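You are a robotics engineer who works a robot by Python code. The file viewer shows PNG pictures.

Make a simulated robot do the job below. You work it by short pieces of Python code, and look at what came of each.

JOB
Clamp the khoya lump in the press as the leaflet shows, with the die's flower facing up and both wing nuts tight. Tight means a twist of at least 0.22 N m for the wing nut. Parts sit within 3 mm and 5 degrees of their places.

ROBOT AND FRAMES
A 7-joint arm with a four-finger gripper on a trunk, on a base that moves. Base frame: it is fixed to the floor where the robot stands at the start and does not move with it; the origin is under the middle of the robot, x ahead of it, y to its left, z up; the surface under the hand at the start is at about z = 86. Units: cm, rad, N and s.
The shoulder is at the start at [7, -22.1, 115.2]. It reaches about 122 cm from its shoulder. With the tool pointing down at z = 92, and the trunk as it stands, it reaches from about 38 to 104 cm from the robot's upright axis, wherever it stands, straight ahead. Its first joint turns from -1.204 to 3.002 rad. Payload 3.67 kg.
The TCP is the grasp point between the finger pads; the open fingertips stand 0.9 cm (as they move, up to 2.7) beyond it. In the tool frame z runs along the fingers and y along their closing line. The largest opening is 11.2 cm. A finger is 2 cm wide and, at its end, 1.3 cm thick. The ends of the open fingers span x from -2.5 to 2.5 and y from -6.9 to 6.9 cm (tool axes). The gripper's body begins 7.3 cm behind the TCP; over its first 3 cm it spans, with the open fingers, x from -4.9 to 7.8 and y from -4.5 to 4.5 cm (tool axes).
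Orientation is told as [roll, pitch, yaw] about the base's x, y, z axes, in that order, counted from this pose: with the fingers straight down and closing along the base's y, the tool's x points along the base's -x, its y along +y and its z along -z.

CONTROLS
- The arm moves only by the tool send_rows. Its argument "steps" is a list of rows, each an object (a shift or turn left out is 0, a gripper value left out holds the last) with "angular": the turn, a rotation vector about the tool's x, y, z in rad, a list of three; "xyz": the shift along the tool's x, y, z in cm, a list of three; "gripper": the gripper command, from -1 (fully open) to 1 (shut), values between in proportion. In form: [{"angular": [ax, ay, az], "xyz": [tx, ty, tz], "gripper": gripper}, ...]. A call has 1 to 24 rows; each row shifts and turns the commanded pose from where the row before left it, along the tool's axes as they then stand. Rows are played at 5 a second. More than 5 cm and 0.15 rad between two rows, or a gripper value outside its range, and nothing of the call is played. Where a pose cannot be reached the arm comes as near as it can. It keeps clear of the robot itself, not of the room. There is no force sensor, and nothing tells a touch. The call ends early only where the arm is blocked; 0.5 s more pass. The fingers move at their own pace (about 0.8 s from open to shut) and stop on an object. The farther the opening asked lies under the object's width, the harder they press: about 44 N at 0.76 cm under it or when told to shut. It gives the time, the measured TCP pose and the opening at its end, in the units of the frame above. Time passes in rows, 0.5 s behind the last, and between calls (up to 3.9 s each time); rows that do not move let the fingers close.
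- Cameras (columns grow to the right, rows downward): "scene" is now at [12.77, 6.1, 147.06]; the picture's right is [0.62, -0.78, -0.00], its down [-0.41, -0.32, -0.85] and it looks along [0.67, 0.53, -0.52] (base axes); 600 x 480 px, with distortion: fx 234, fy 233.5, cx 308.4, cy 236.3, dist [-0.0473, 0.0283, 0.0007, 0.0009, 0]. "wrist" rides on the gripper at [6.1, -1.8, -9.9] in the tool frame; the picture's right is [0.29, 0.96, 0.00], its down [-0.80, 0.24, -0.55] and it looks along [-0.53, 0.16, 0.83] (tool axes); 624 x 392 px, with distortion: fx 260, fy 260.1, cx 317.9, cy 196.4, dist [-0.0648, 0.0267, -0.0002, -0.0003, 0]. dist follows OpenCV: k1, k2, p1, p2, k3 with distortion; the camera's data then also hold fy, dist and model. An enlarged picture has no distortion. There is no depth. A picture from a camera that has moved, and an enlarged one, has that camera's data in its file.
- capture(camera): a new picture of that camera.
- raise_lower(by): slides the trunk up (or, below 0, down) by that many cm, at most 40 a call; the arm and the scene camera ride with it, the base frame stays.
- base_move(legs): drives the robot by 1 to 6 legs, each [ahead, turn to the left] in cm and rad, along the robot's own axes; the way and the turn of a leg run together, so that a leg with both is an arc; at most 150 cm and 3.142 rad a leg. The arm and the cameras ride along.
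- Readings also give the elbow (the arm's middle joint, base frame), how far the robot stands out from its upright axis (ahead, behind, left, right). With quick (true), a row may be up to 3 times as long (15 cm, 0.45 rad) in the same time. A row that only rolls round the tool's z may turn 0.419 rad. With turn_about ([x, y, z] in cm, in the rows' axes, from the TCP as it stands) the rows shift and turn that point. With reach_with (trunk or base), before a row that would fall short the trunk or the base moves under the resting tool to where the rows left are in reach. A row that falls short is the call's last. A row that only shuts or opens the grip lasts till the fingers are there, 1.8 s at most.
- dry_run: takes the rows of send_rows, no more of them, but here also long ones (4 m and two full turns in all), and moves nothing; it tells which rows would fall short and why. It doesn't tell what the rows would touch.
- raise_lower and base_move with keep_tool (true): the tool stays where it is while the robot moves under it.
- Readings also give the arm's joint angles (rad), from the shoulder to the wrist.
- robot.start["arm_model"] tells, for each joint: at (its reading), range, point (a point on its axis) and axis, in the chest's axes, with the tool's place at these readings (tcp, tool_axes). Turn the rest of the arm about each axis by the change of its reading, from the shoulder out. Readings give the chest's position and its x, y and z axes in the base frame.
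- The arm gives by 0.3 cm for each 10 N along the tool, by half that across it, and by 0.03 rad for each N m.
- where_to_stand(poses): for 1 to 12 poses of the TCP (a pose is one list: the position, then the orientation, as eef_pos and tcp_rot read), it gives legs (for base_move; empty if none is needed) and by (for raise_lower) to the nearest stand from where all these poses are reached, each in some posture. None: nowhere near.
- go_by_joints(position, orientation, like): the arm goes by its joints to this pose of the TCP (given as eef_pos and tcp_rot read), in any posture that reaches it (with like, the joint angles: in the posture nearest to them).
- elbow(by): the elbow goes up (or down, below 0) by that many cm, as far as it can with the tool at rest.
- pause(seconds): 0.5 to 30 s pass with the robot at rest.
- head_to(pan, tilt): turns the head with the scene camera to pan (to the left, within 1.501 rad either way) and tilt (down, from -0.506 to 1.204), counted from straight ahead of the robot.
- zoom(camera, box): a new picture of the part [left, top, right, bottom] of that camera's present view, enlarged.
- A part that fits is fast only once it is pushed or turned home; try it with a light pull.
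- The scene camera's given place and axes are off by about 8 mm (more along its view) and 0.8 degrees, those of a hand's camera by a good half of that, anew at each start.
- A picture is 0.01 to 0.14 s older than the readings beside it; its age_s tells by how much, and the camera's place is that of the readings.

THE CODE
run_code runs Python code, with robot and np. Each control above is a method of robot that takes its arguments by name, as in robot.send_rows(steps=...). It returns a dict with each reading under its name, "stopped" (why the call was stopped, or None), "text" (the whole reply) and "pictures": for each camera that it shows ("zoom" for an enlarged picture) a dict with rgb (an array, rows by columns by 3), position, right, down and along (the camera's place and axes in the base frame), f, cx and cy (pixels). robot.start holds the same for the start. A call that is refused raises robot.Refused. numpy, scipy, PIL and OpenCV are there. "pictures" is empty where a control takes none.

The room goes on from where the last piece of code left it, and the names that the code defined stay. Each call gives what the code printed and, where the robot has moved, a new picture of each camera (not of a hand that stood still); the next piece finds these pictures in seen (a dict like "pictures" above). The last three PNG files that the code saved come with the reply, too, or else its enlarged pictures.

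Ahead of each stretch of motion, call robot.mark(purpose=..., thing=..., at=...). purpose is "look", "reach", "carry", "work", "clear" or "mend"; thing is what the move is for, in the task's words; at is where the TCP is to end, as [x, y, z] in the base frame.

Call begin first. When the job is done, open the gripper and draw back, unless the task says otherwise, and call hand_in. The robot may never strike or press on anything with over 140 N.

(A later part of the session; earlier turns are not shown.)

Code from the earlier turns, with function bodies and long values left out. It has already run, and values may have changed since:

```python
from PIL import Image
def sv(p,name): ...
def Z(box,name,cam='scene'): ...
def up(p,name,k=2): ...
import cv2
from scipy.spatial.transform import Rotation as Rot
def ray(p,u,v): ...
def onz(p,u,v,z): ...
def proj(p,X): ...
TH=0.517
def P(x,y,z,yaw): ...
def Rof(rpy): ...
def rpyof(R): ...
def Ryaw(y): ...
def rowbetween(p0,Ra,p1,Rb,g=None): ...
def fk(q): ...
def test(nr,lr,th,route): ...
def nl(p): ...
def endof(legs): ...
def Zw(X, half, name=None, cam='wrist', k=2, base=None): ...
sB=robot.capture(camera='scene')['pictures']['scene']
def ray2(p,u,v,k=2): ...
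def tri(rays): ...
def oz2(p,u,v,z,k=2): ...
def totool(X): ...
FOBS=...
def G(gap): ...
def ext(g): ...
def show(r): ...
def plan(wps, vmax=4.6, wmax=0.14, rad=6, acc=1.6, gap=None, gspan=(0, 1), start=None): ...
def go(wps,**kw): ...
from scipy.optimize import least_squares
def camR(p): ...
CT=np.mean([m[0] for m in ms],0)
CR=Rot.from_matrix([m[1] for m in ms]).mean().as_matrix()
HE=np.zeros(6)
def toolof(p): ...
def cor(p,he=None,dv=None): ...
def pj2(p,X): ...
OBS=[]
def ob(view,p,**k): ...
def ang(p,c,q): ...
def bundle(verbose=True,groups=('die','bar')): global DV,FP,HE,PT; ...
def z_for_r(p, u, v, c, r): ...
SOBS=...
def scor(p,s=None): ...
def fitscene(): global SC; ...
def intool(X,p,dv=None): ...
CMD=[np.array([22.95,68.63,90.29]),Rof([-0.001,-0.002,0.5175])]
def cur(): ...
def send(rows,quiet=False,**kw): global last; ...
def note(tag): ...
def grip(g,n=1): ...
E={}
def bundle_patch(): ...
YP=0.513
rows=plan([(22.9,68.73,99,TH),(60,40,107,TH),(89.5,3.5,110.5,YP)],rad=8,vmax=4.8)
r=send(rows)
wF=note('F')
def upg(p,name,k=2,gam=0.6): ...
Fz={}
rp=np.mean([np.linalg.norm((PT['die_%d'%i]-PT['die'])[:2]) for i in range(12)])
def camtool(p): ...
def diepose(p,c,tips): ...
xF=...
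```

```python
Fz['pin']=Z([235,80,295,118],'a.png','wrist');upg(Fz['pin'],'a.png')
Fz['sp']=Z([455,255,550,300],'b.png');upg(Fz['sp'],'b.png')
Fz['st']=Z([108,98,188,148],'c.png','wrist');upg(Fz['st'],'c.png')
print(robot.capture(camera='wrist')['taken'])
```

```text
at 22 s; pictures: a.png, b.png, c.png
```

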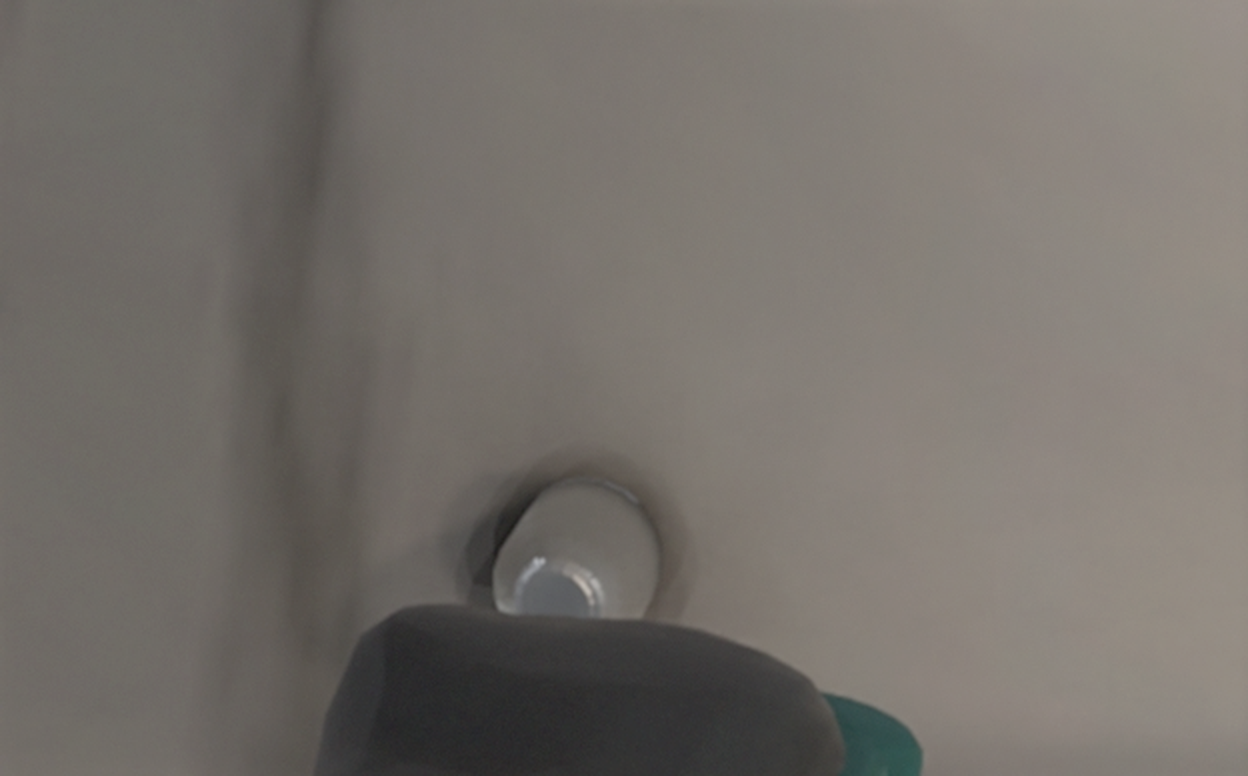

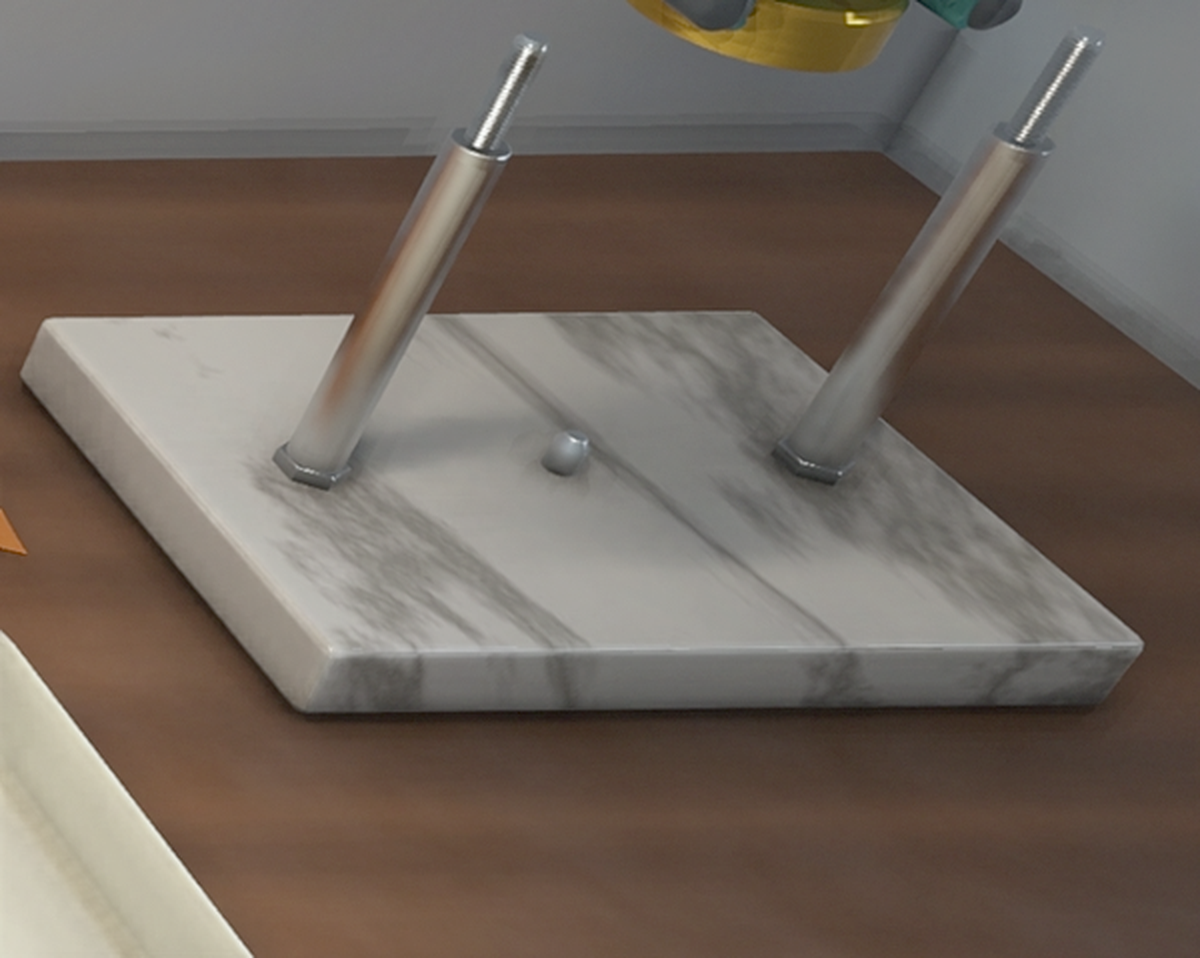

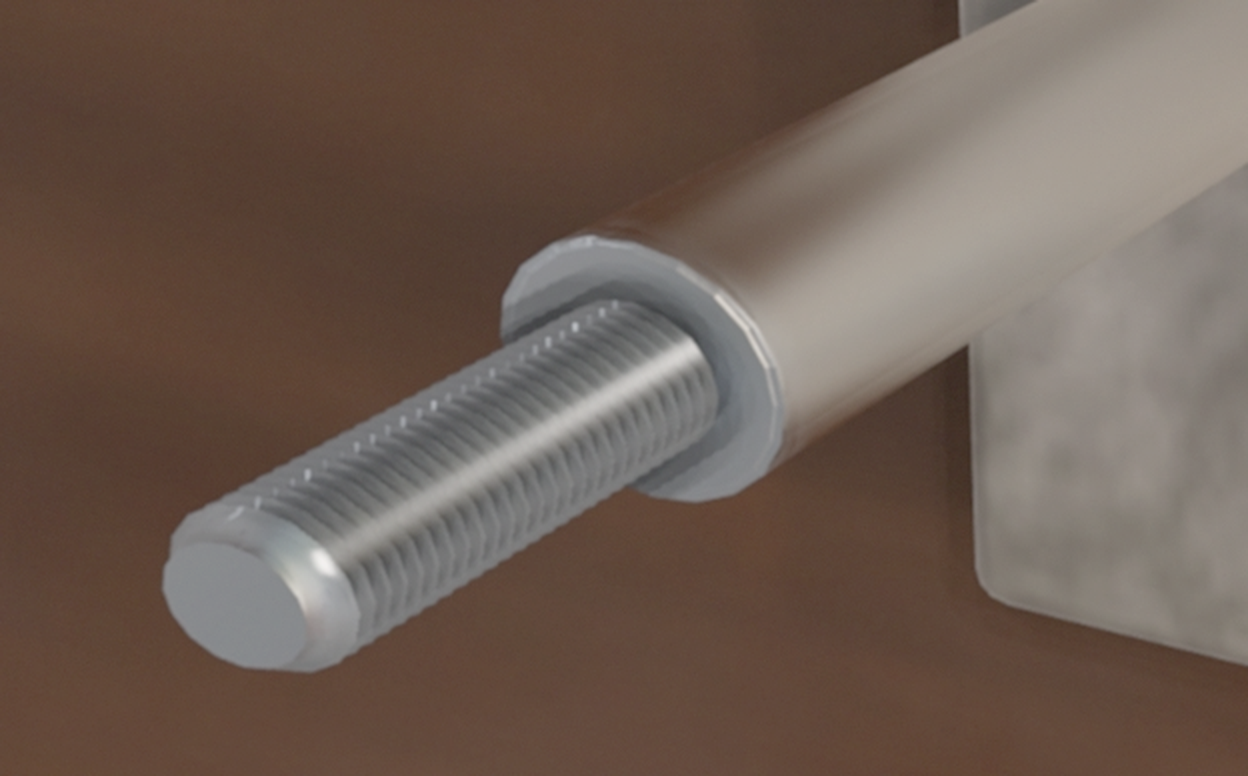

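```python
for p,u,v,n in SOBS: OBS.append(('sB',p,u,v,n))
ob('sF',Fz['sp'],mb_c1=(329,654),mb_c2=(1142,644),mb_c3=(754,312),pin=(575,437),st2=(1085,35),sh2=(1023,141))
ob('F',Fz['pr'],mb_c1=(1165,341),mb_c2=(297,52),mb_c3=(308,600))
ob('F',Fz['pin'],pin=(553,602));ob('F',Fz['st'],st2=(235,606),sh2=(641,369))
CONS=[]  # functions of the point dict giving residuals
CONS.append(lambda P:(P['st2'][:2]-P['sh2'][:2])/0.015)
CONS.append(lambda P:[(np.linalg.norm((P['st2']-P['pin'])[:2])-np.linalg.norm(P['bar_h1']-P['bar_h2'])/2)/0.02])
def anycor(view,p,he,sc,dv):
    if view.startswith('s'):
        q=scor(p,sc);q['position']=q['position']+dv[:3];Rd=Rot.from_rotvec(dv[3:]).as_matrix()
        for k in ('right','down','along'): q[k]=Rd@q[k]
        return q
    return cor(p,he,dv)
def bundle(verbose=True,groups=('die','bar','mb'),only=None):
    global HE,PT,DV,FP,SC
    names=sorted({o[4] for o in OBS});views=sorted({o[0] for o in OBS});X0=[]
    for n in names:
        if n in PT: X0.append(PT[n]);continue
        X0.append(tri([ray2(anycor(o[0],o[1],HE,SC,np.zeros(6)),o[2],o[3]) for o in OBS if o[4]==n])[0])
    nn=len(names);nvw=len(views);pics={}
    for i,o in enumerate(OBS): pics.setdefault(id(o[1]),[]).append(i)
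    order=[i for ids in pics.values() for i in ids]
    grp=[(OBS[ids[0]][0],OBS[ids[0]][1],views.index(OBS[ids[0]][0]),[names.index(OBS[i][4]) for i in ids],np.array([OBS[i][2:4] for i in ids],float),max(1.5,OBS[ids[0]][1]['f']/800)) for ids in pics.values()]
    ft=[(p,u,v,k,toolof(p)) for p,u,v,k in FOBS]
    def res(x):
        he=x[:6];fp=x[6:10];sc=x[10:16];X=x[16:16+3*nn].reshape(-1,3);dv=x[16+3*nn:].reshape(-1,6);out=[]
        for vw,p,vi,idx,uv,sg in grp: out+=list(((pj2(anycor(vw,p,he,sc,dv[vi]),X[idx])-uv)/sg).ravel())
        Rc=Rot.from_rotvec(he[3:]).as_matrix()@CR
        for p,u,v,(sx,outer,sy,base),_ in ft:
            q=dict(f=p['f'],cx=p['cx'],cy=p['cy'],position=CT+he[:3],right=Rc[:,0],down=Rc[:,1],along=Rc[:,2])
            Xt=np.array([sx*((2.5-fp[0]) if outer else (0.5+fp[0])),sy*(5.6+fp[1]),0.9+fp[2]-base*(3.6+fp[3])])
            out+=list((pj2(q,Xt)[0]-(u,v))/(10 if base else 4))
        out+=list(he[:3]/0.4)+list(he[3:]/0.008)+list(fp/np.array([0.1,0.08,0.06,1]))+list((dv[:,:3]/0.07).ravel())+list((dv[:,3:]/0.0012).ravel())+list(sc[:3]/0.8)+list(sc[3:]/0.014)
        Pd=dict(zip(names,X))
        for g in groups:
            z=np.array([X[i,2] for i,n in enumerate(names) if n==g or n.startswith(g+'_')])
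            if len(z)>1: out+=list((z-z.mean())/0.02)
        for c in CONS: out+=list(c(Pd))
        return np.array(out)
    s=least_squares(res,np.r_[HE,FP,SC,np.ravel(X0),np.ravel([DV.get(v,np.zeros(6)) for v in views])],loss='soft_l1',f_scale=2,x_scale='jac',max_nfev=15)
    x=s.x;HE=x[:6].copy();FP=x[6:10];SC=x[10:16];PT.update({n:x[16+3*i:19+3*i] for i,n in enumerate(names)});DV=dict(zip(views,x[16+3*nn:].reshape(-1,6)))
    sd=np.sqrt(np.diag(np.linalg.pinv(s.jac.T@s.jac)))
    if verbose:
        print('HE',HE.round(4).tolist(),'sd',sd[:6].round(4).tolist(),'SC',SC)
        rr=res(x)[:2*len(OBS)].reshape(-1,2);print('rms',np.sqrt(np.mean(rr**2)),'bad',[(OBS[i][0],OBS[i][4],e.round(1).tolist()) for i,e in zip(order,rr) if abs(e).max()>2])
        for i,n in enumerate(names):
            if not n.split('_')[-1].isdigit() and (only is None or n.startswith(only)): print(n,PT[n],sd[16+3*i:19+3*i])
        print({v:DV[v][:3].round(2).tolist() for v in views})
bundle()
print('pin in tool',intool(PT['pin'],wF,DV['F']))
```

```text
HE [0.4401, -0.0591, -0.0019, -0.0099, -0.0019, 0.0018] sd [0.0554, 0.045, 0.1072, 0.0022, 0.0026, 0.0022] SC [ 0.874  0.287  0.285 -0.013 -0.01   0.001]
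rms 0.4760925603891935 bad [('sF', 'st2', [2.1, -0.4])]
bar_c1 [17.011 74.559 89.366] [0.069 0.077 0.142]
bar_c2 [19.689 76.16  89.368] [0.072 0.079 0.143]
bar_c3 [ 7.742 90.445 89.359] [0.097 0.11  0.143]
bar_c4 [10.44  92.024 89.368] [0.096 0.115 0.143]
bar_h1 [17.355 77.072 89.37 ] [0.071 0.081 0.142]
bar_h2 [10.081 89.539 89.368] [0.092 0.107 0.143]
die [22.955 68.794 88.446] [0.07  0.07  0.143]
mb_c1 [83.475  6.127 88.545] [0.108 0.092 0.16 ]
mb_c2 [ 94.169 -12.76   88.553] [0.124 0.115 0.161]
mb_c3 [106.166  -6.064  88.552] [0.164 0.116 0.162]
n2 [14.85  96.965 88.208] [0.1   0.151 0.173]
pin [94.859  0.048 89.805] [0.118 0.094 0.172]
sh2 [ 98.444  -6.227 100.181] [0.113 0.092 0.148]
st2 [ 98.45   -6.217 103.583] [0.113 0.091 0.141]
{'A': [0.01, 0.02, 0.04], 'C': [-0.04, 0.03, -0.05], 'D': [0.04, -0.04, 0.03], 'F': [-0.01, -0.0, -0.01], 'sB': [-0.01, -0.01, -0.01], 'sF': [0.01, 0.0, 0.01]}
pin in tool [-3.215 -5.544 20.583]
at 22 s; pictures: none, as the robot has not moved
```

```python
Rt=Ryaw(YP);off=np.array([-0.10,-0.17,-0.09]) # true minus commanded, from the readings here
tgt=PT['pin']-Rt@np.array([xF[0],xF[1],0])-off
robot.mark(purpose='carry',thing='die',at=[94.86,0.05,92.4])
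r=go([(tgt[0],tgt[1],110,YP),(tgt[0],tgt[1],94.5,YP)],vmax=3.0,acc=0.8,rad=3)
wG=note('G')
Gz={};Gz['die']=Z([225,100,405,221],'a.png','wrist');upg(Gz['die'],'a.png')
Gz['s']=Z([455,245,550,300],'b.png');upg(Gz['s'],'b.png')
```

```text
10 rows
t 25.4 pos [94.91, 0.09, 94.46] rot [0.003, 0.001, 0.512] gap 4.92 q [2.599, 0.665, -0.878, 1.492, 0.075, -0.813, -0.721] elbow [57.05, 8.75, 147.58] trunk [-60.0, 24.0] stopped None
G cmd [94.924  0.196 94.5  ] [0.    0.    0.513] | d eef [-0.014 -0.106 -0.04 ] cam [-0.281 -0.12  -0.031] fk [-0.138 -0.199  0.037] | drot [0.003, 0.001, -0.001] [0.0008, -0.0005, -0.0026] [-0.0005, 0.0007, -0.0036]
at 25 s; pictures: scene, wrist, a.png, b.png
```

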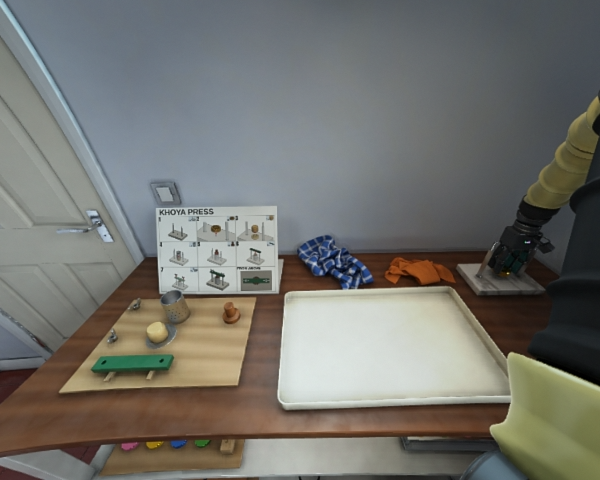

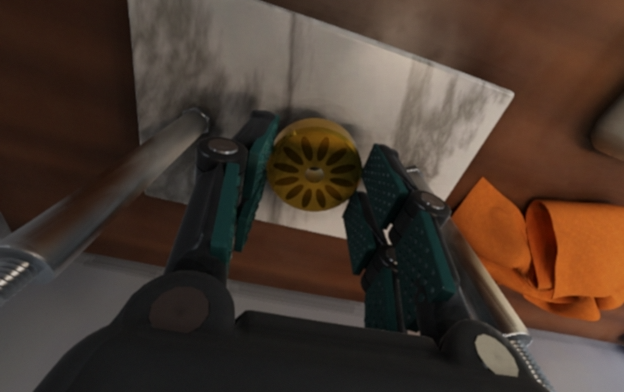

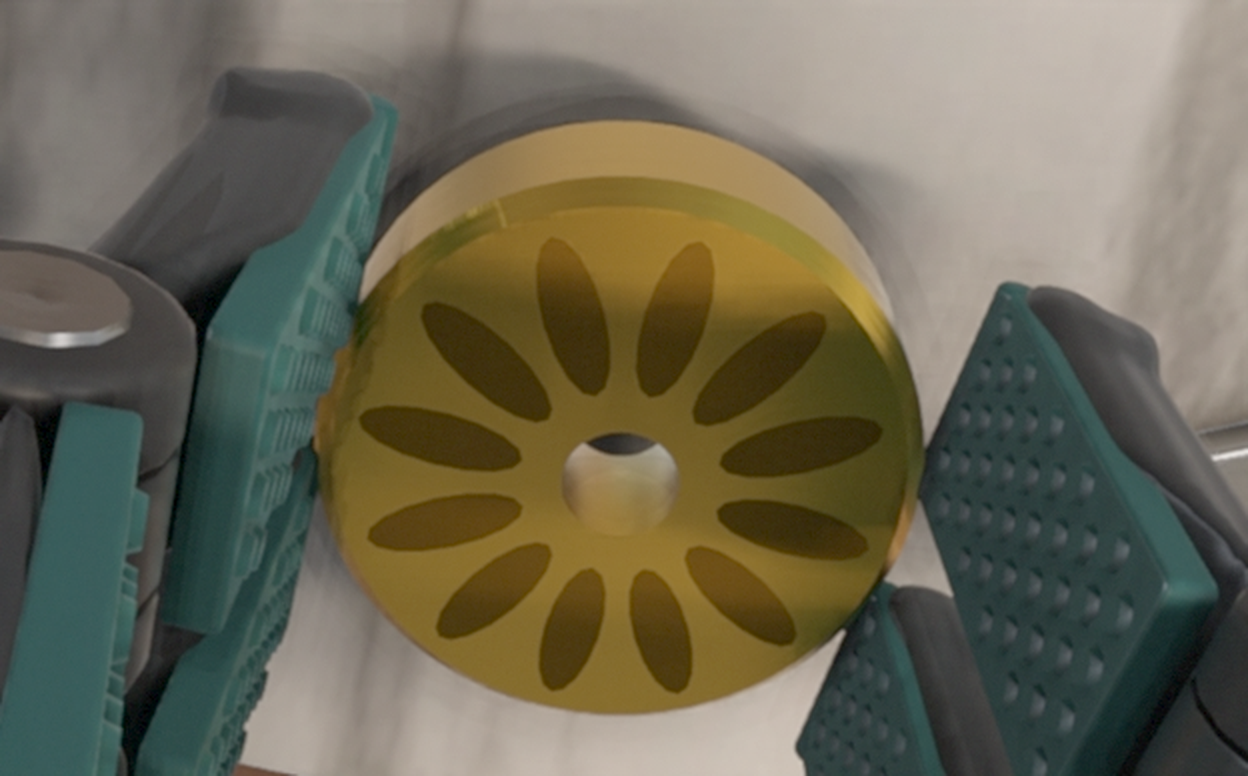

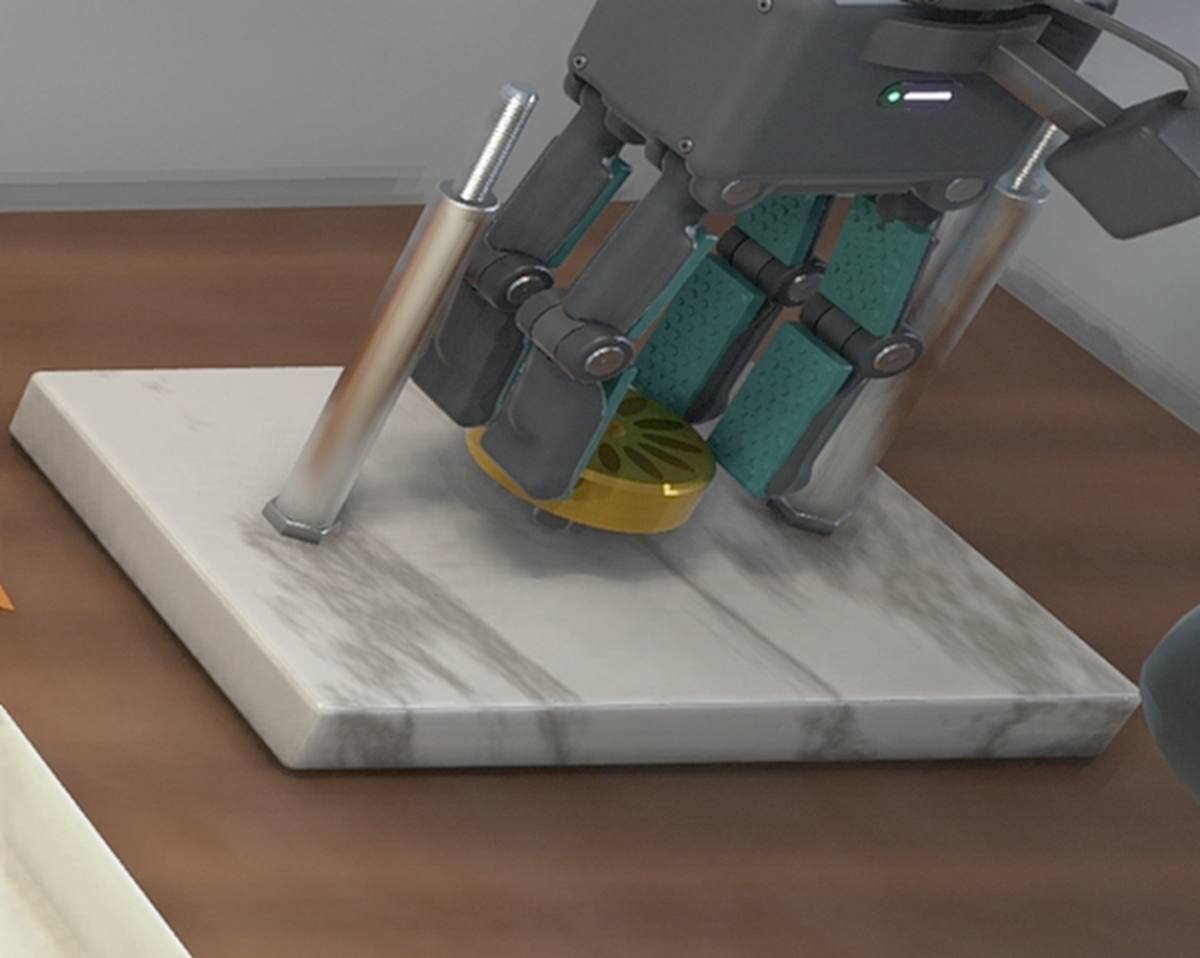

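```python
print(r['text'])
sG=robot.capture(camera='scene')['pictures']['scene']
for p in (sB,Fz['sp'],sG): print(p['position'],p['along'].round(4).tolist(),p['right'].round(4).tolist())
Gz['a']=Z([110,0,330,138],'a.png','wrist');upg(Gz['a'],'a.png')
Gz['b']=Z([320,20,540,158],'b.png','wrist');upg(Gz['b'],'b.png')
Gz['c']=Z([0,150,240,301],'c.png','wrist');upg(Gz['c'],'c.png')
for k in 'abc':
    for n in ('mb_c1','mb_c3','sh2'): print(k,n,pj2(cor(Gz[k]),PT[n]))
```

```text
clock: 25.4
eef_pos: [94.91, 0.09, 94.46]
tcp_rot: [0.003, 0.001, 0.512]
finger_gap: 4.92
joint angles: [2.599, 0.665, -0.878, 1.492, 0.075, -0.813, -0.721]
elbow: [57.05, 8.75, 147.58]
joints allow a turn about the tool's z of: [4.363, -2.618]
trunk travel left (down, up): [-60.0, 24.0]
robot x, y, heading: [-5.14, 21.92, 0.884]
stands out: [53.1, 28.0, 30.0, 97.8]
chest position: [-4.18, 21.08, 115.23]
chest axes: [[0.6351, 0.7725, -0.0004], [-0.7724, 0.635, 0.0097], [0.0077, -0.0059, 1.0]]
head pan, tilt: [-0.382, 0.56]
[  6.75  30.38 146.97] [0.743, 0.4067, -0.5315] [0.4801, -0.8772, -0.0001]
[  6.83  30.35 146.92] [0.7429, 0.4066, -0.5318] [0.4799, -0.8773, -0.0004]
[  7.86  29.51 146.99] [0.7391, 0.4097, -0.5346] [0.4799, -0.8773, -0.0088]
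a mb_c1 [[2269.283  529.644]]
a mb_c3 [[ 226.259 1080.275]]
a sh2 [[-458.52  1488.764]]
b mb_c1 [[1104.458  421.23 ]]
b mb_c3 [[-944.454  973.449]]
b sh2 [[-1631.206  1383.115]]
c mb_c1 [[2663.831 -283.118]]
c mb_c3 [[760.345 229.905]]
c sh2 [[122.336 610.495]]
at 25 s; pictures: a.png, b.png, c.png
```

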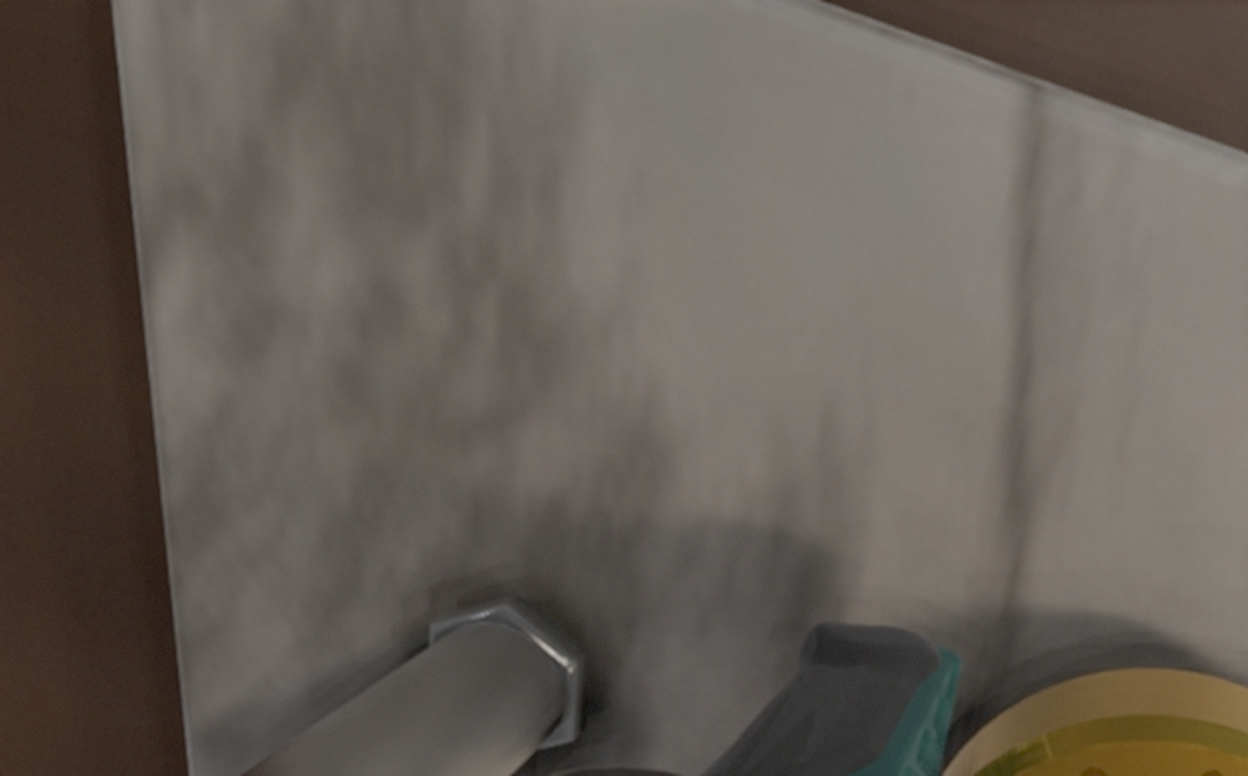

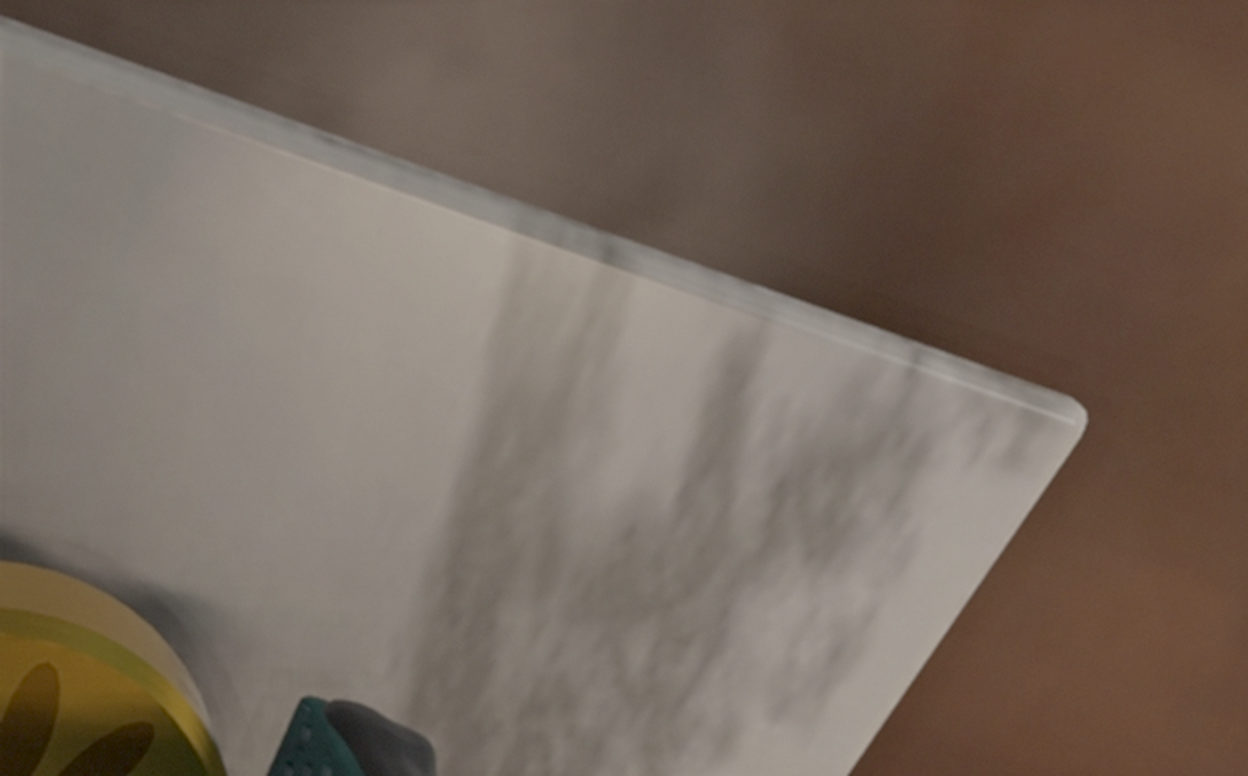

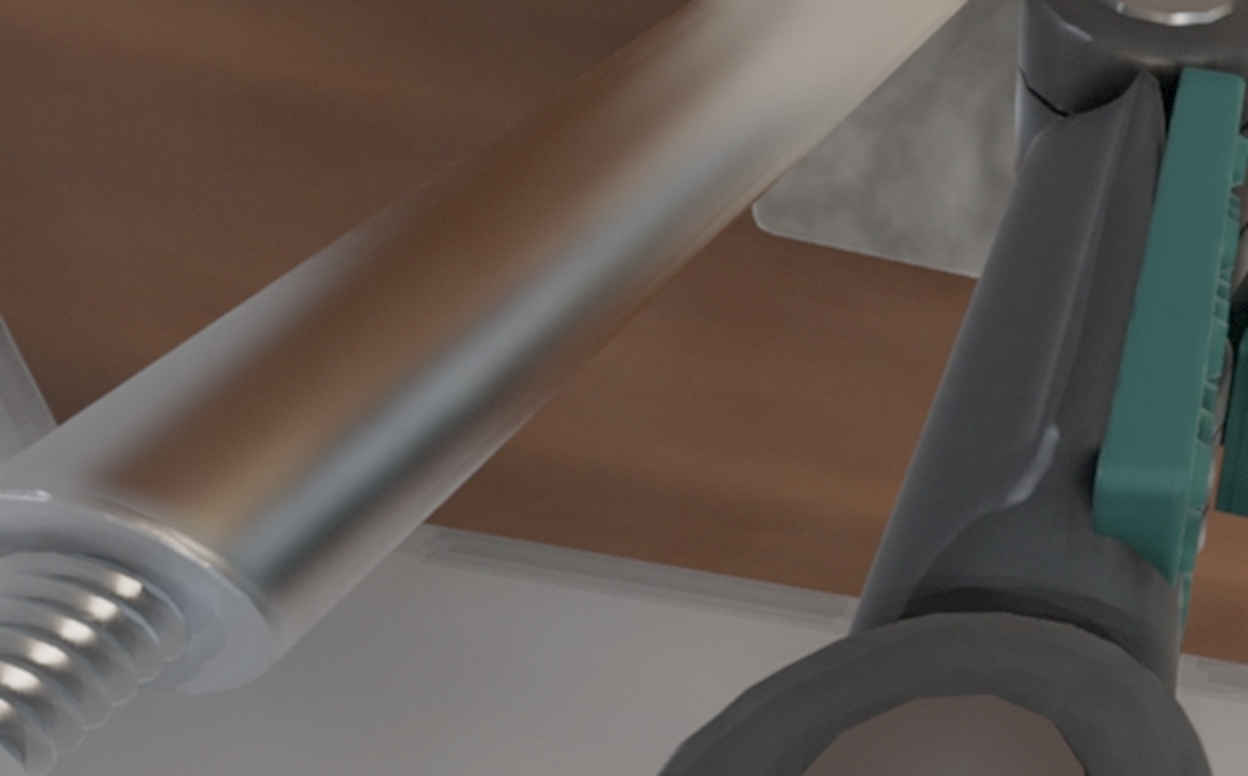

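```python
from scipy import ndimage as ndi
def rect(p,c,z,half=(9,13),res=0.04,yaw=YP):
    a=np.arange(-half[0],half[0],res);b=np.arange(-half[1],half[1],res);AA,BB=np.meshgrid(a,b,indexing='ij')
    n=np.array([np.cos(yaw),np.sin(yaw)]);l=np.array([-n[1],n[0]])
    X=np.stack([c[0]+AA*n[0]+BB*l[0],c[1]+AA*n[1]+BB*l[1],np.full_like(AA,z)],-1)
    uv=proj(p,X.reshape(-1,3)).reshape(AA.shape+(2,)).astype(np.float32)
    return cv2.remap(p['rgb'],uv[...,0],uv[...,1],cv2.INTER_CUBIC),X
def hp(im,s1=2,s2=14):
    g=np.log(im.astype(np.float32).mean(2)+5);return ndi.gaussian_filter(g,s1)-ndi.gaussian_filter(g,s2)
def match(p1,p2,cands,z,c,w=32,sr=14,res=0.04):
    I1,X=rect(p1,c,z,res=res);I2,_=rect(p2,c,z,res=res);h1,h2=hp(I1),hp(I2);out=[]
    for a,b in cands:
        i,j=int((a+9)/res),int((b+13)/res)
        T=h1[i-w:i+w+1,j-w:j+w+1];S=h2[i-w-sr:i+w+sr+1,j-w-sr:j+w+sr+1]
        if T.shape!=(2*w+1,)*2 or S.shape!=(2*(w+sr)+1,)*2: continue
        m=cv2.matchTemplate(S,T,cv2.TM_CCOEFF_NORMED);k=np.unravel_index(m.argmax(),m.shape)
        if min(k)==0 or max(k)==2*sr: continue
        di=k[0]-sr+0.5*(m[k[0]-1,k[1]]-m[k[0]+1,k[1]])/(m[k[0]-1,k[1]]-2*m[k]+m[k[0]+1,k[1]])
        dj=k[1]-sr+0.5*(m[k[0],k[1]-1]-m[k[0],k[1]+1])/(m[k[0],k[1]-1]-2*m[k]+m[k[0],k[1]+1])
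        X1=X[i,j];X2=X1+di*(X[i+1,j]-X1)+dj*(X[i,j+1]-X1)
        out.append((a,b,float(m[k]),di*res,dj*res,X1,X2))
    return out,I1,I2
zb=PT['mb_c1'][2];pF=cor(Fz['pr'],dv=DV['F'])
oa,I1,Ia=match(pF,cor(Gz['a']),[(-5,-8.5),(-3.5,-9),(-2.5,-9),(-4,-7),(-3,-6.5),(-2.5,-4),(-5,-6.5)],zb,PT['pin'])
ob_,_,Ib=match(pF,cor(Gz['b']),[(-5,5.5),(-5,7.5),(-5,9),(-3.5,6),(-3.5,8),(-2.5,7),(-2.5,8.5),(-3.5,9.2)],zb,PT['pin'])
for o in oa+ob_: print(np.round(o[:5],3))
Image.fromarray(np.vstack([I1,np.maximum(Ia,Ib)])).point(lambda v:int(255*(v/255)**0.6)).save('a.png')
```

```text
[-3.5   -9.     0.876  0.068 -0.085]
[-2.5   -9.     0.946 -0.006 -0.075]
[-4.    -7.     0.826  0.067 -0.081]
[-3.    -6.5    0.878 -0.067 -0.073]
[-2.5   -4.     0.736 -0.389 -0.145]
[-5.    -6.5    0.728  0.381 -0.083]
[-5.     5.5    0.972  0.056 -0.107]
[-5.     7.5    0.993 -0.001 -0.113]
[-5.     9.     0.993 -0.01  -0.128]
[-3.5    6.     0.911 -0.075 -0.125]
[-3.5    8.     0.355 -0.218 -0.182]
[-2.5    7.     0.549 -0.521 -0.259]
at 25 s; pictures: a.png
```

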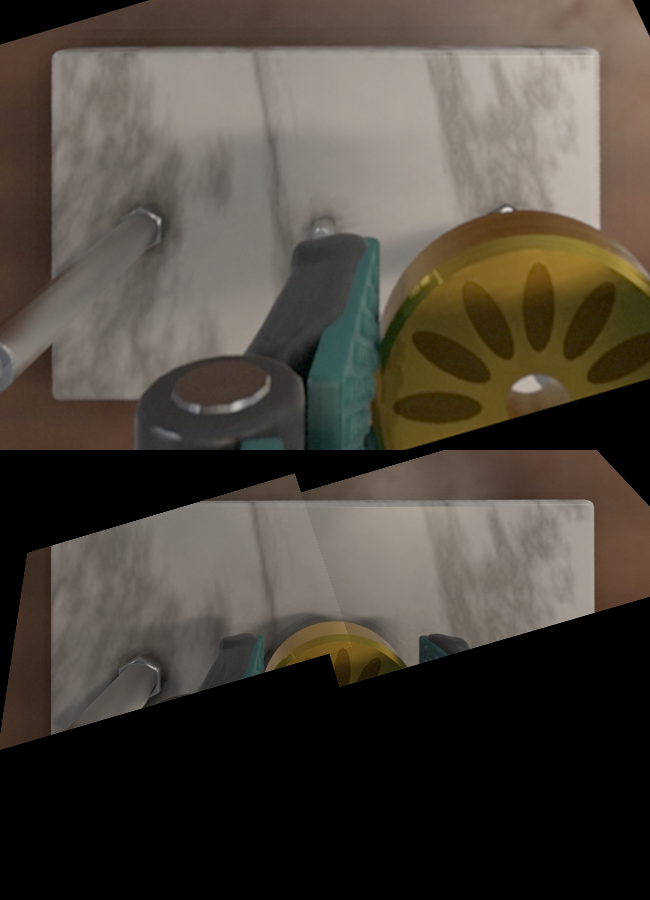

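```python
nP=np.array([np.cos(YP),np.sin(YP),0]);lP=np.array([-np.sin(YP),np.cos(YP),0])
pinG=PT['pin']-0.10*lP
e=intool(pinG,wG);print('pin in tool',e,'die',xF[:3])
d=CMD[1]@np.array([e[0]-xF[0],e[1]-xF[1],0]);print(d)
c=CMD[0]+d
zdown=e[2]+(PT['pin'][2]-zb)-(xF[2]+1.55);print('to go',zdown)
r=go([(c[0],c[1],c[2]-0.3,YP),(c[0],c[1],c[2]-zdown,YP)],vmax=0.5,acc=0.3,rad=0.2)
wH=note('H');print(r['chest axes'])
Hz={};Hz['die']=Z([225,100,405,221],'a.png','wrist');upg(Hz['die'],'a.png')
Hz['s']=Z([455,245,550,300],'b.png');upg(Hz['s'],'b.png')
```

```text
pin in tool [-0.174 -0.233  4.664] die [-0.042  0.003  2.308]
[ 0.23 -0.14 -0.  ]
to go 2.0653788467990655
6 rows
t 26.9 pos [95.11, -0.13, 92.32] rot [0.001, 0.001, 0.512] gap 4.92 q [2.562, 0.689, -0.864, 1.475, 0.093, -0.798, -0.737] elbow [58.24, 8.92, 145.84] trunk [-60.0, 24.0] stopped None
H cmd [95.154  0.055 92.435] [0.    0.    0.513] | d eef [-0.044 -0.185 -0.115] cam [-0.171 -0.264  0.038] fk [-0.085 -0.121  0.069] | drot [0.001, 0.001, -0.001] [0.0007, 0.0005, -0.0023] [0.0006, 0.0022, -0.0023]
[[0.635, 0.7725, 0.0], [-0.7725, 0.635, 0.0073], [0.0057, -0.0046, 1.0]]
at 27 s; pictures: scene, wrist, a.png, b.png
```

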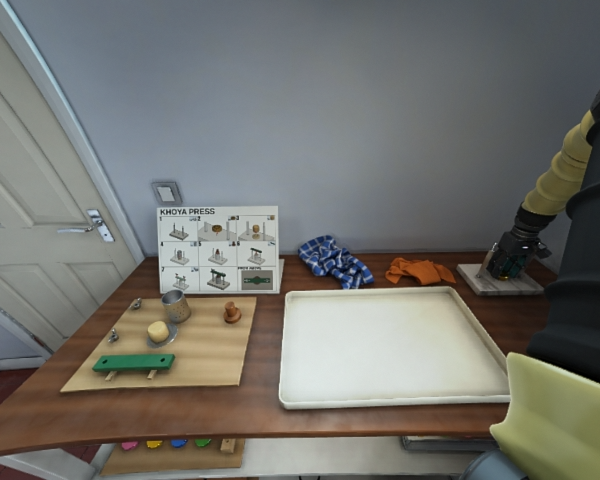

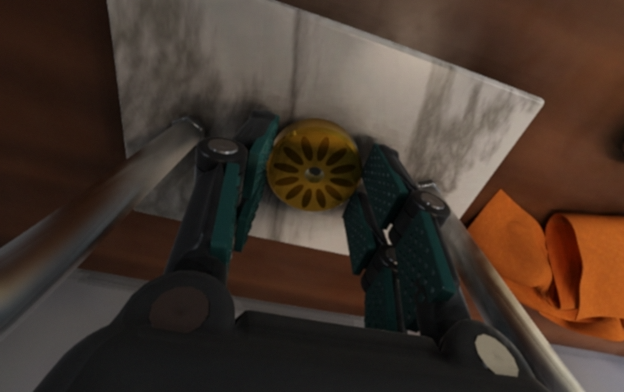

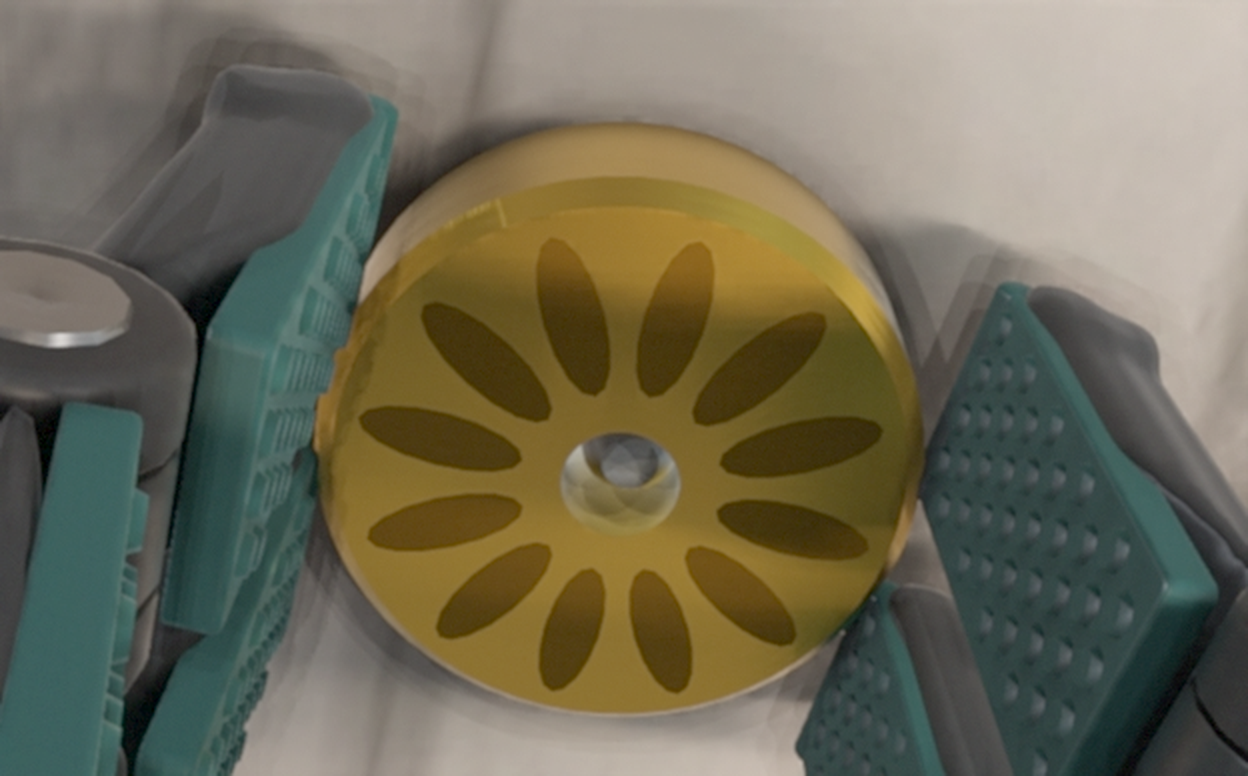

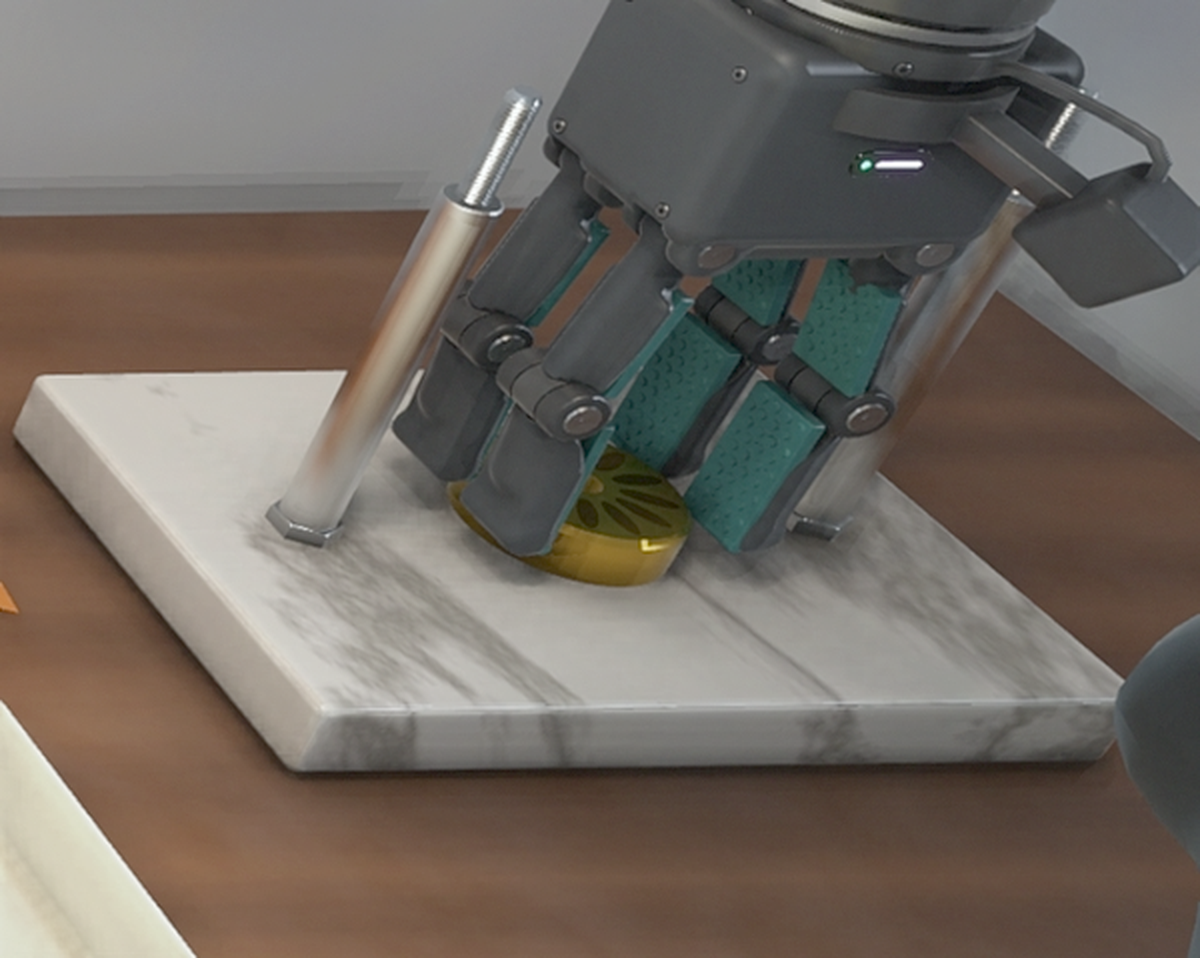

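```python
robot.mark(purpose='work',thing='die',at=[95.0,-0.1,92.2])
r=send([dict(xyz=[0,0,0.12]),dict(xyz=[0,0,0.12])]);print(r['chest axes']);w=note('H2')
H2=Z([225,100,405,221],'a.png','wrist');upg(H2,'a.png')
robot.mark(purpose='clear',thing='die',at=[95.0,-0.1,103])
rows=[dict(gripper=G(6.2))]+plan([(CMD[0][0],CMD[0][1],103,YP)],vmax=4,acc=1.2)
r=send(rows);print(r['chest axes']);wI=note('I')
I={};I['die']=Zw(PT['pin'],60,'b.png',base=cor(wI));upg(I['die'],'b.png')
I['s']=Z([455,245,550,300],'c.png');upg(I['s'],'c.png')
```

```text
t 27.6 pos [94.84, 0.0, 92.52] rot [-0.004, 0.001, 0.512] gap 4.92 q [2.552, 0.702, -0.857, 1.459, 0.093, -0.803, -0.74] elbow [58.68, 8.22, 145.36] trunk [-60.0, 24.0] stopped None
[[0.6352, 0.7723, 0.0001], [-0.7723, 0.6352, 0.0003], [0.0002, -0.0002, 1.0]]
H2 cmd [95.154  0.055 92.195] [0.    0.    0.513] | d eef [-0.314 -0.055  0.325] cam [-0.413  0.049  0.205] fk [-0.21   0.014  0.253] | drot [-0.004, 0.001, -0.001] [-0.0046, 0.0012, -0.0019] [-0.0016, 0.001, -0.0011]
t 30.6 pos [94.62, 0.22, 103.62] rot [-0.002, 0.001, 0.512] gap 6.21 q [2.676, 0.578, -0.934, 1.477, 0.08, -0.937, -0.724] elbow [53.34, 9.76, 151.82] trunk [-60.0, 24.0] stopped None
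[[0.6351, 0.7724, -0.0003], [-0.7724, 0.6351, 0.0092], [0.0073, -0.0056, 1.0]]
I cmd [ 95.154   0.055 103.   ] [0.    0.    0.513] | d eef [-0.534  0.165  0.62 ] cam [-0.73   0.24   0.685] fk [-0.709  0.264  0.629] | drot [-0.002, 0.001, -0.001] [-0.0014, -0.0004, -0.003] [-0.0007, 0.0022, -0.0014]
at 31 s; pictures: scene, wrist, a.png, b.png, c.png
```

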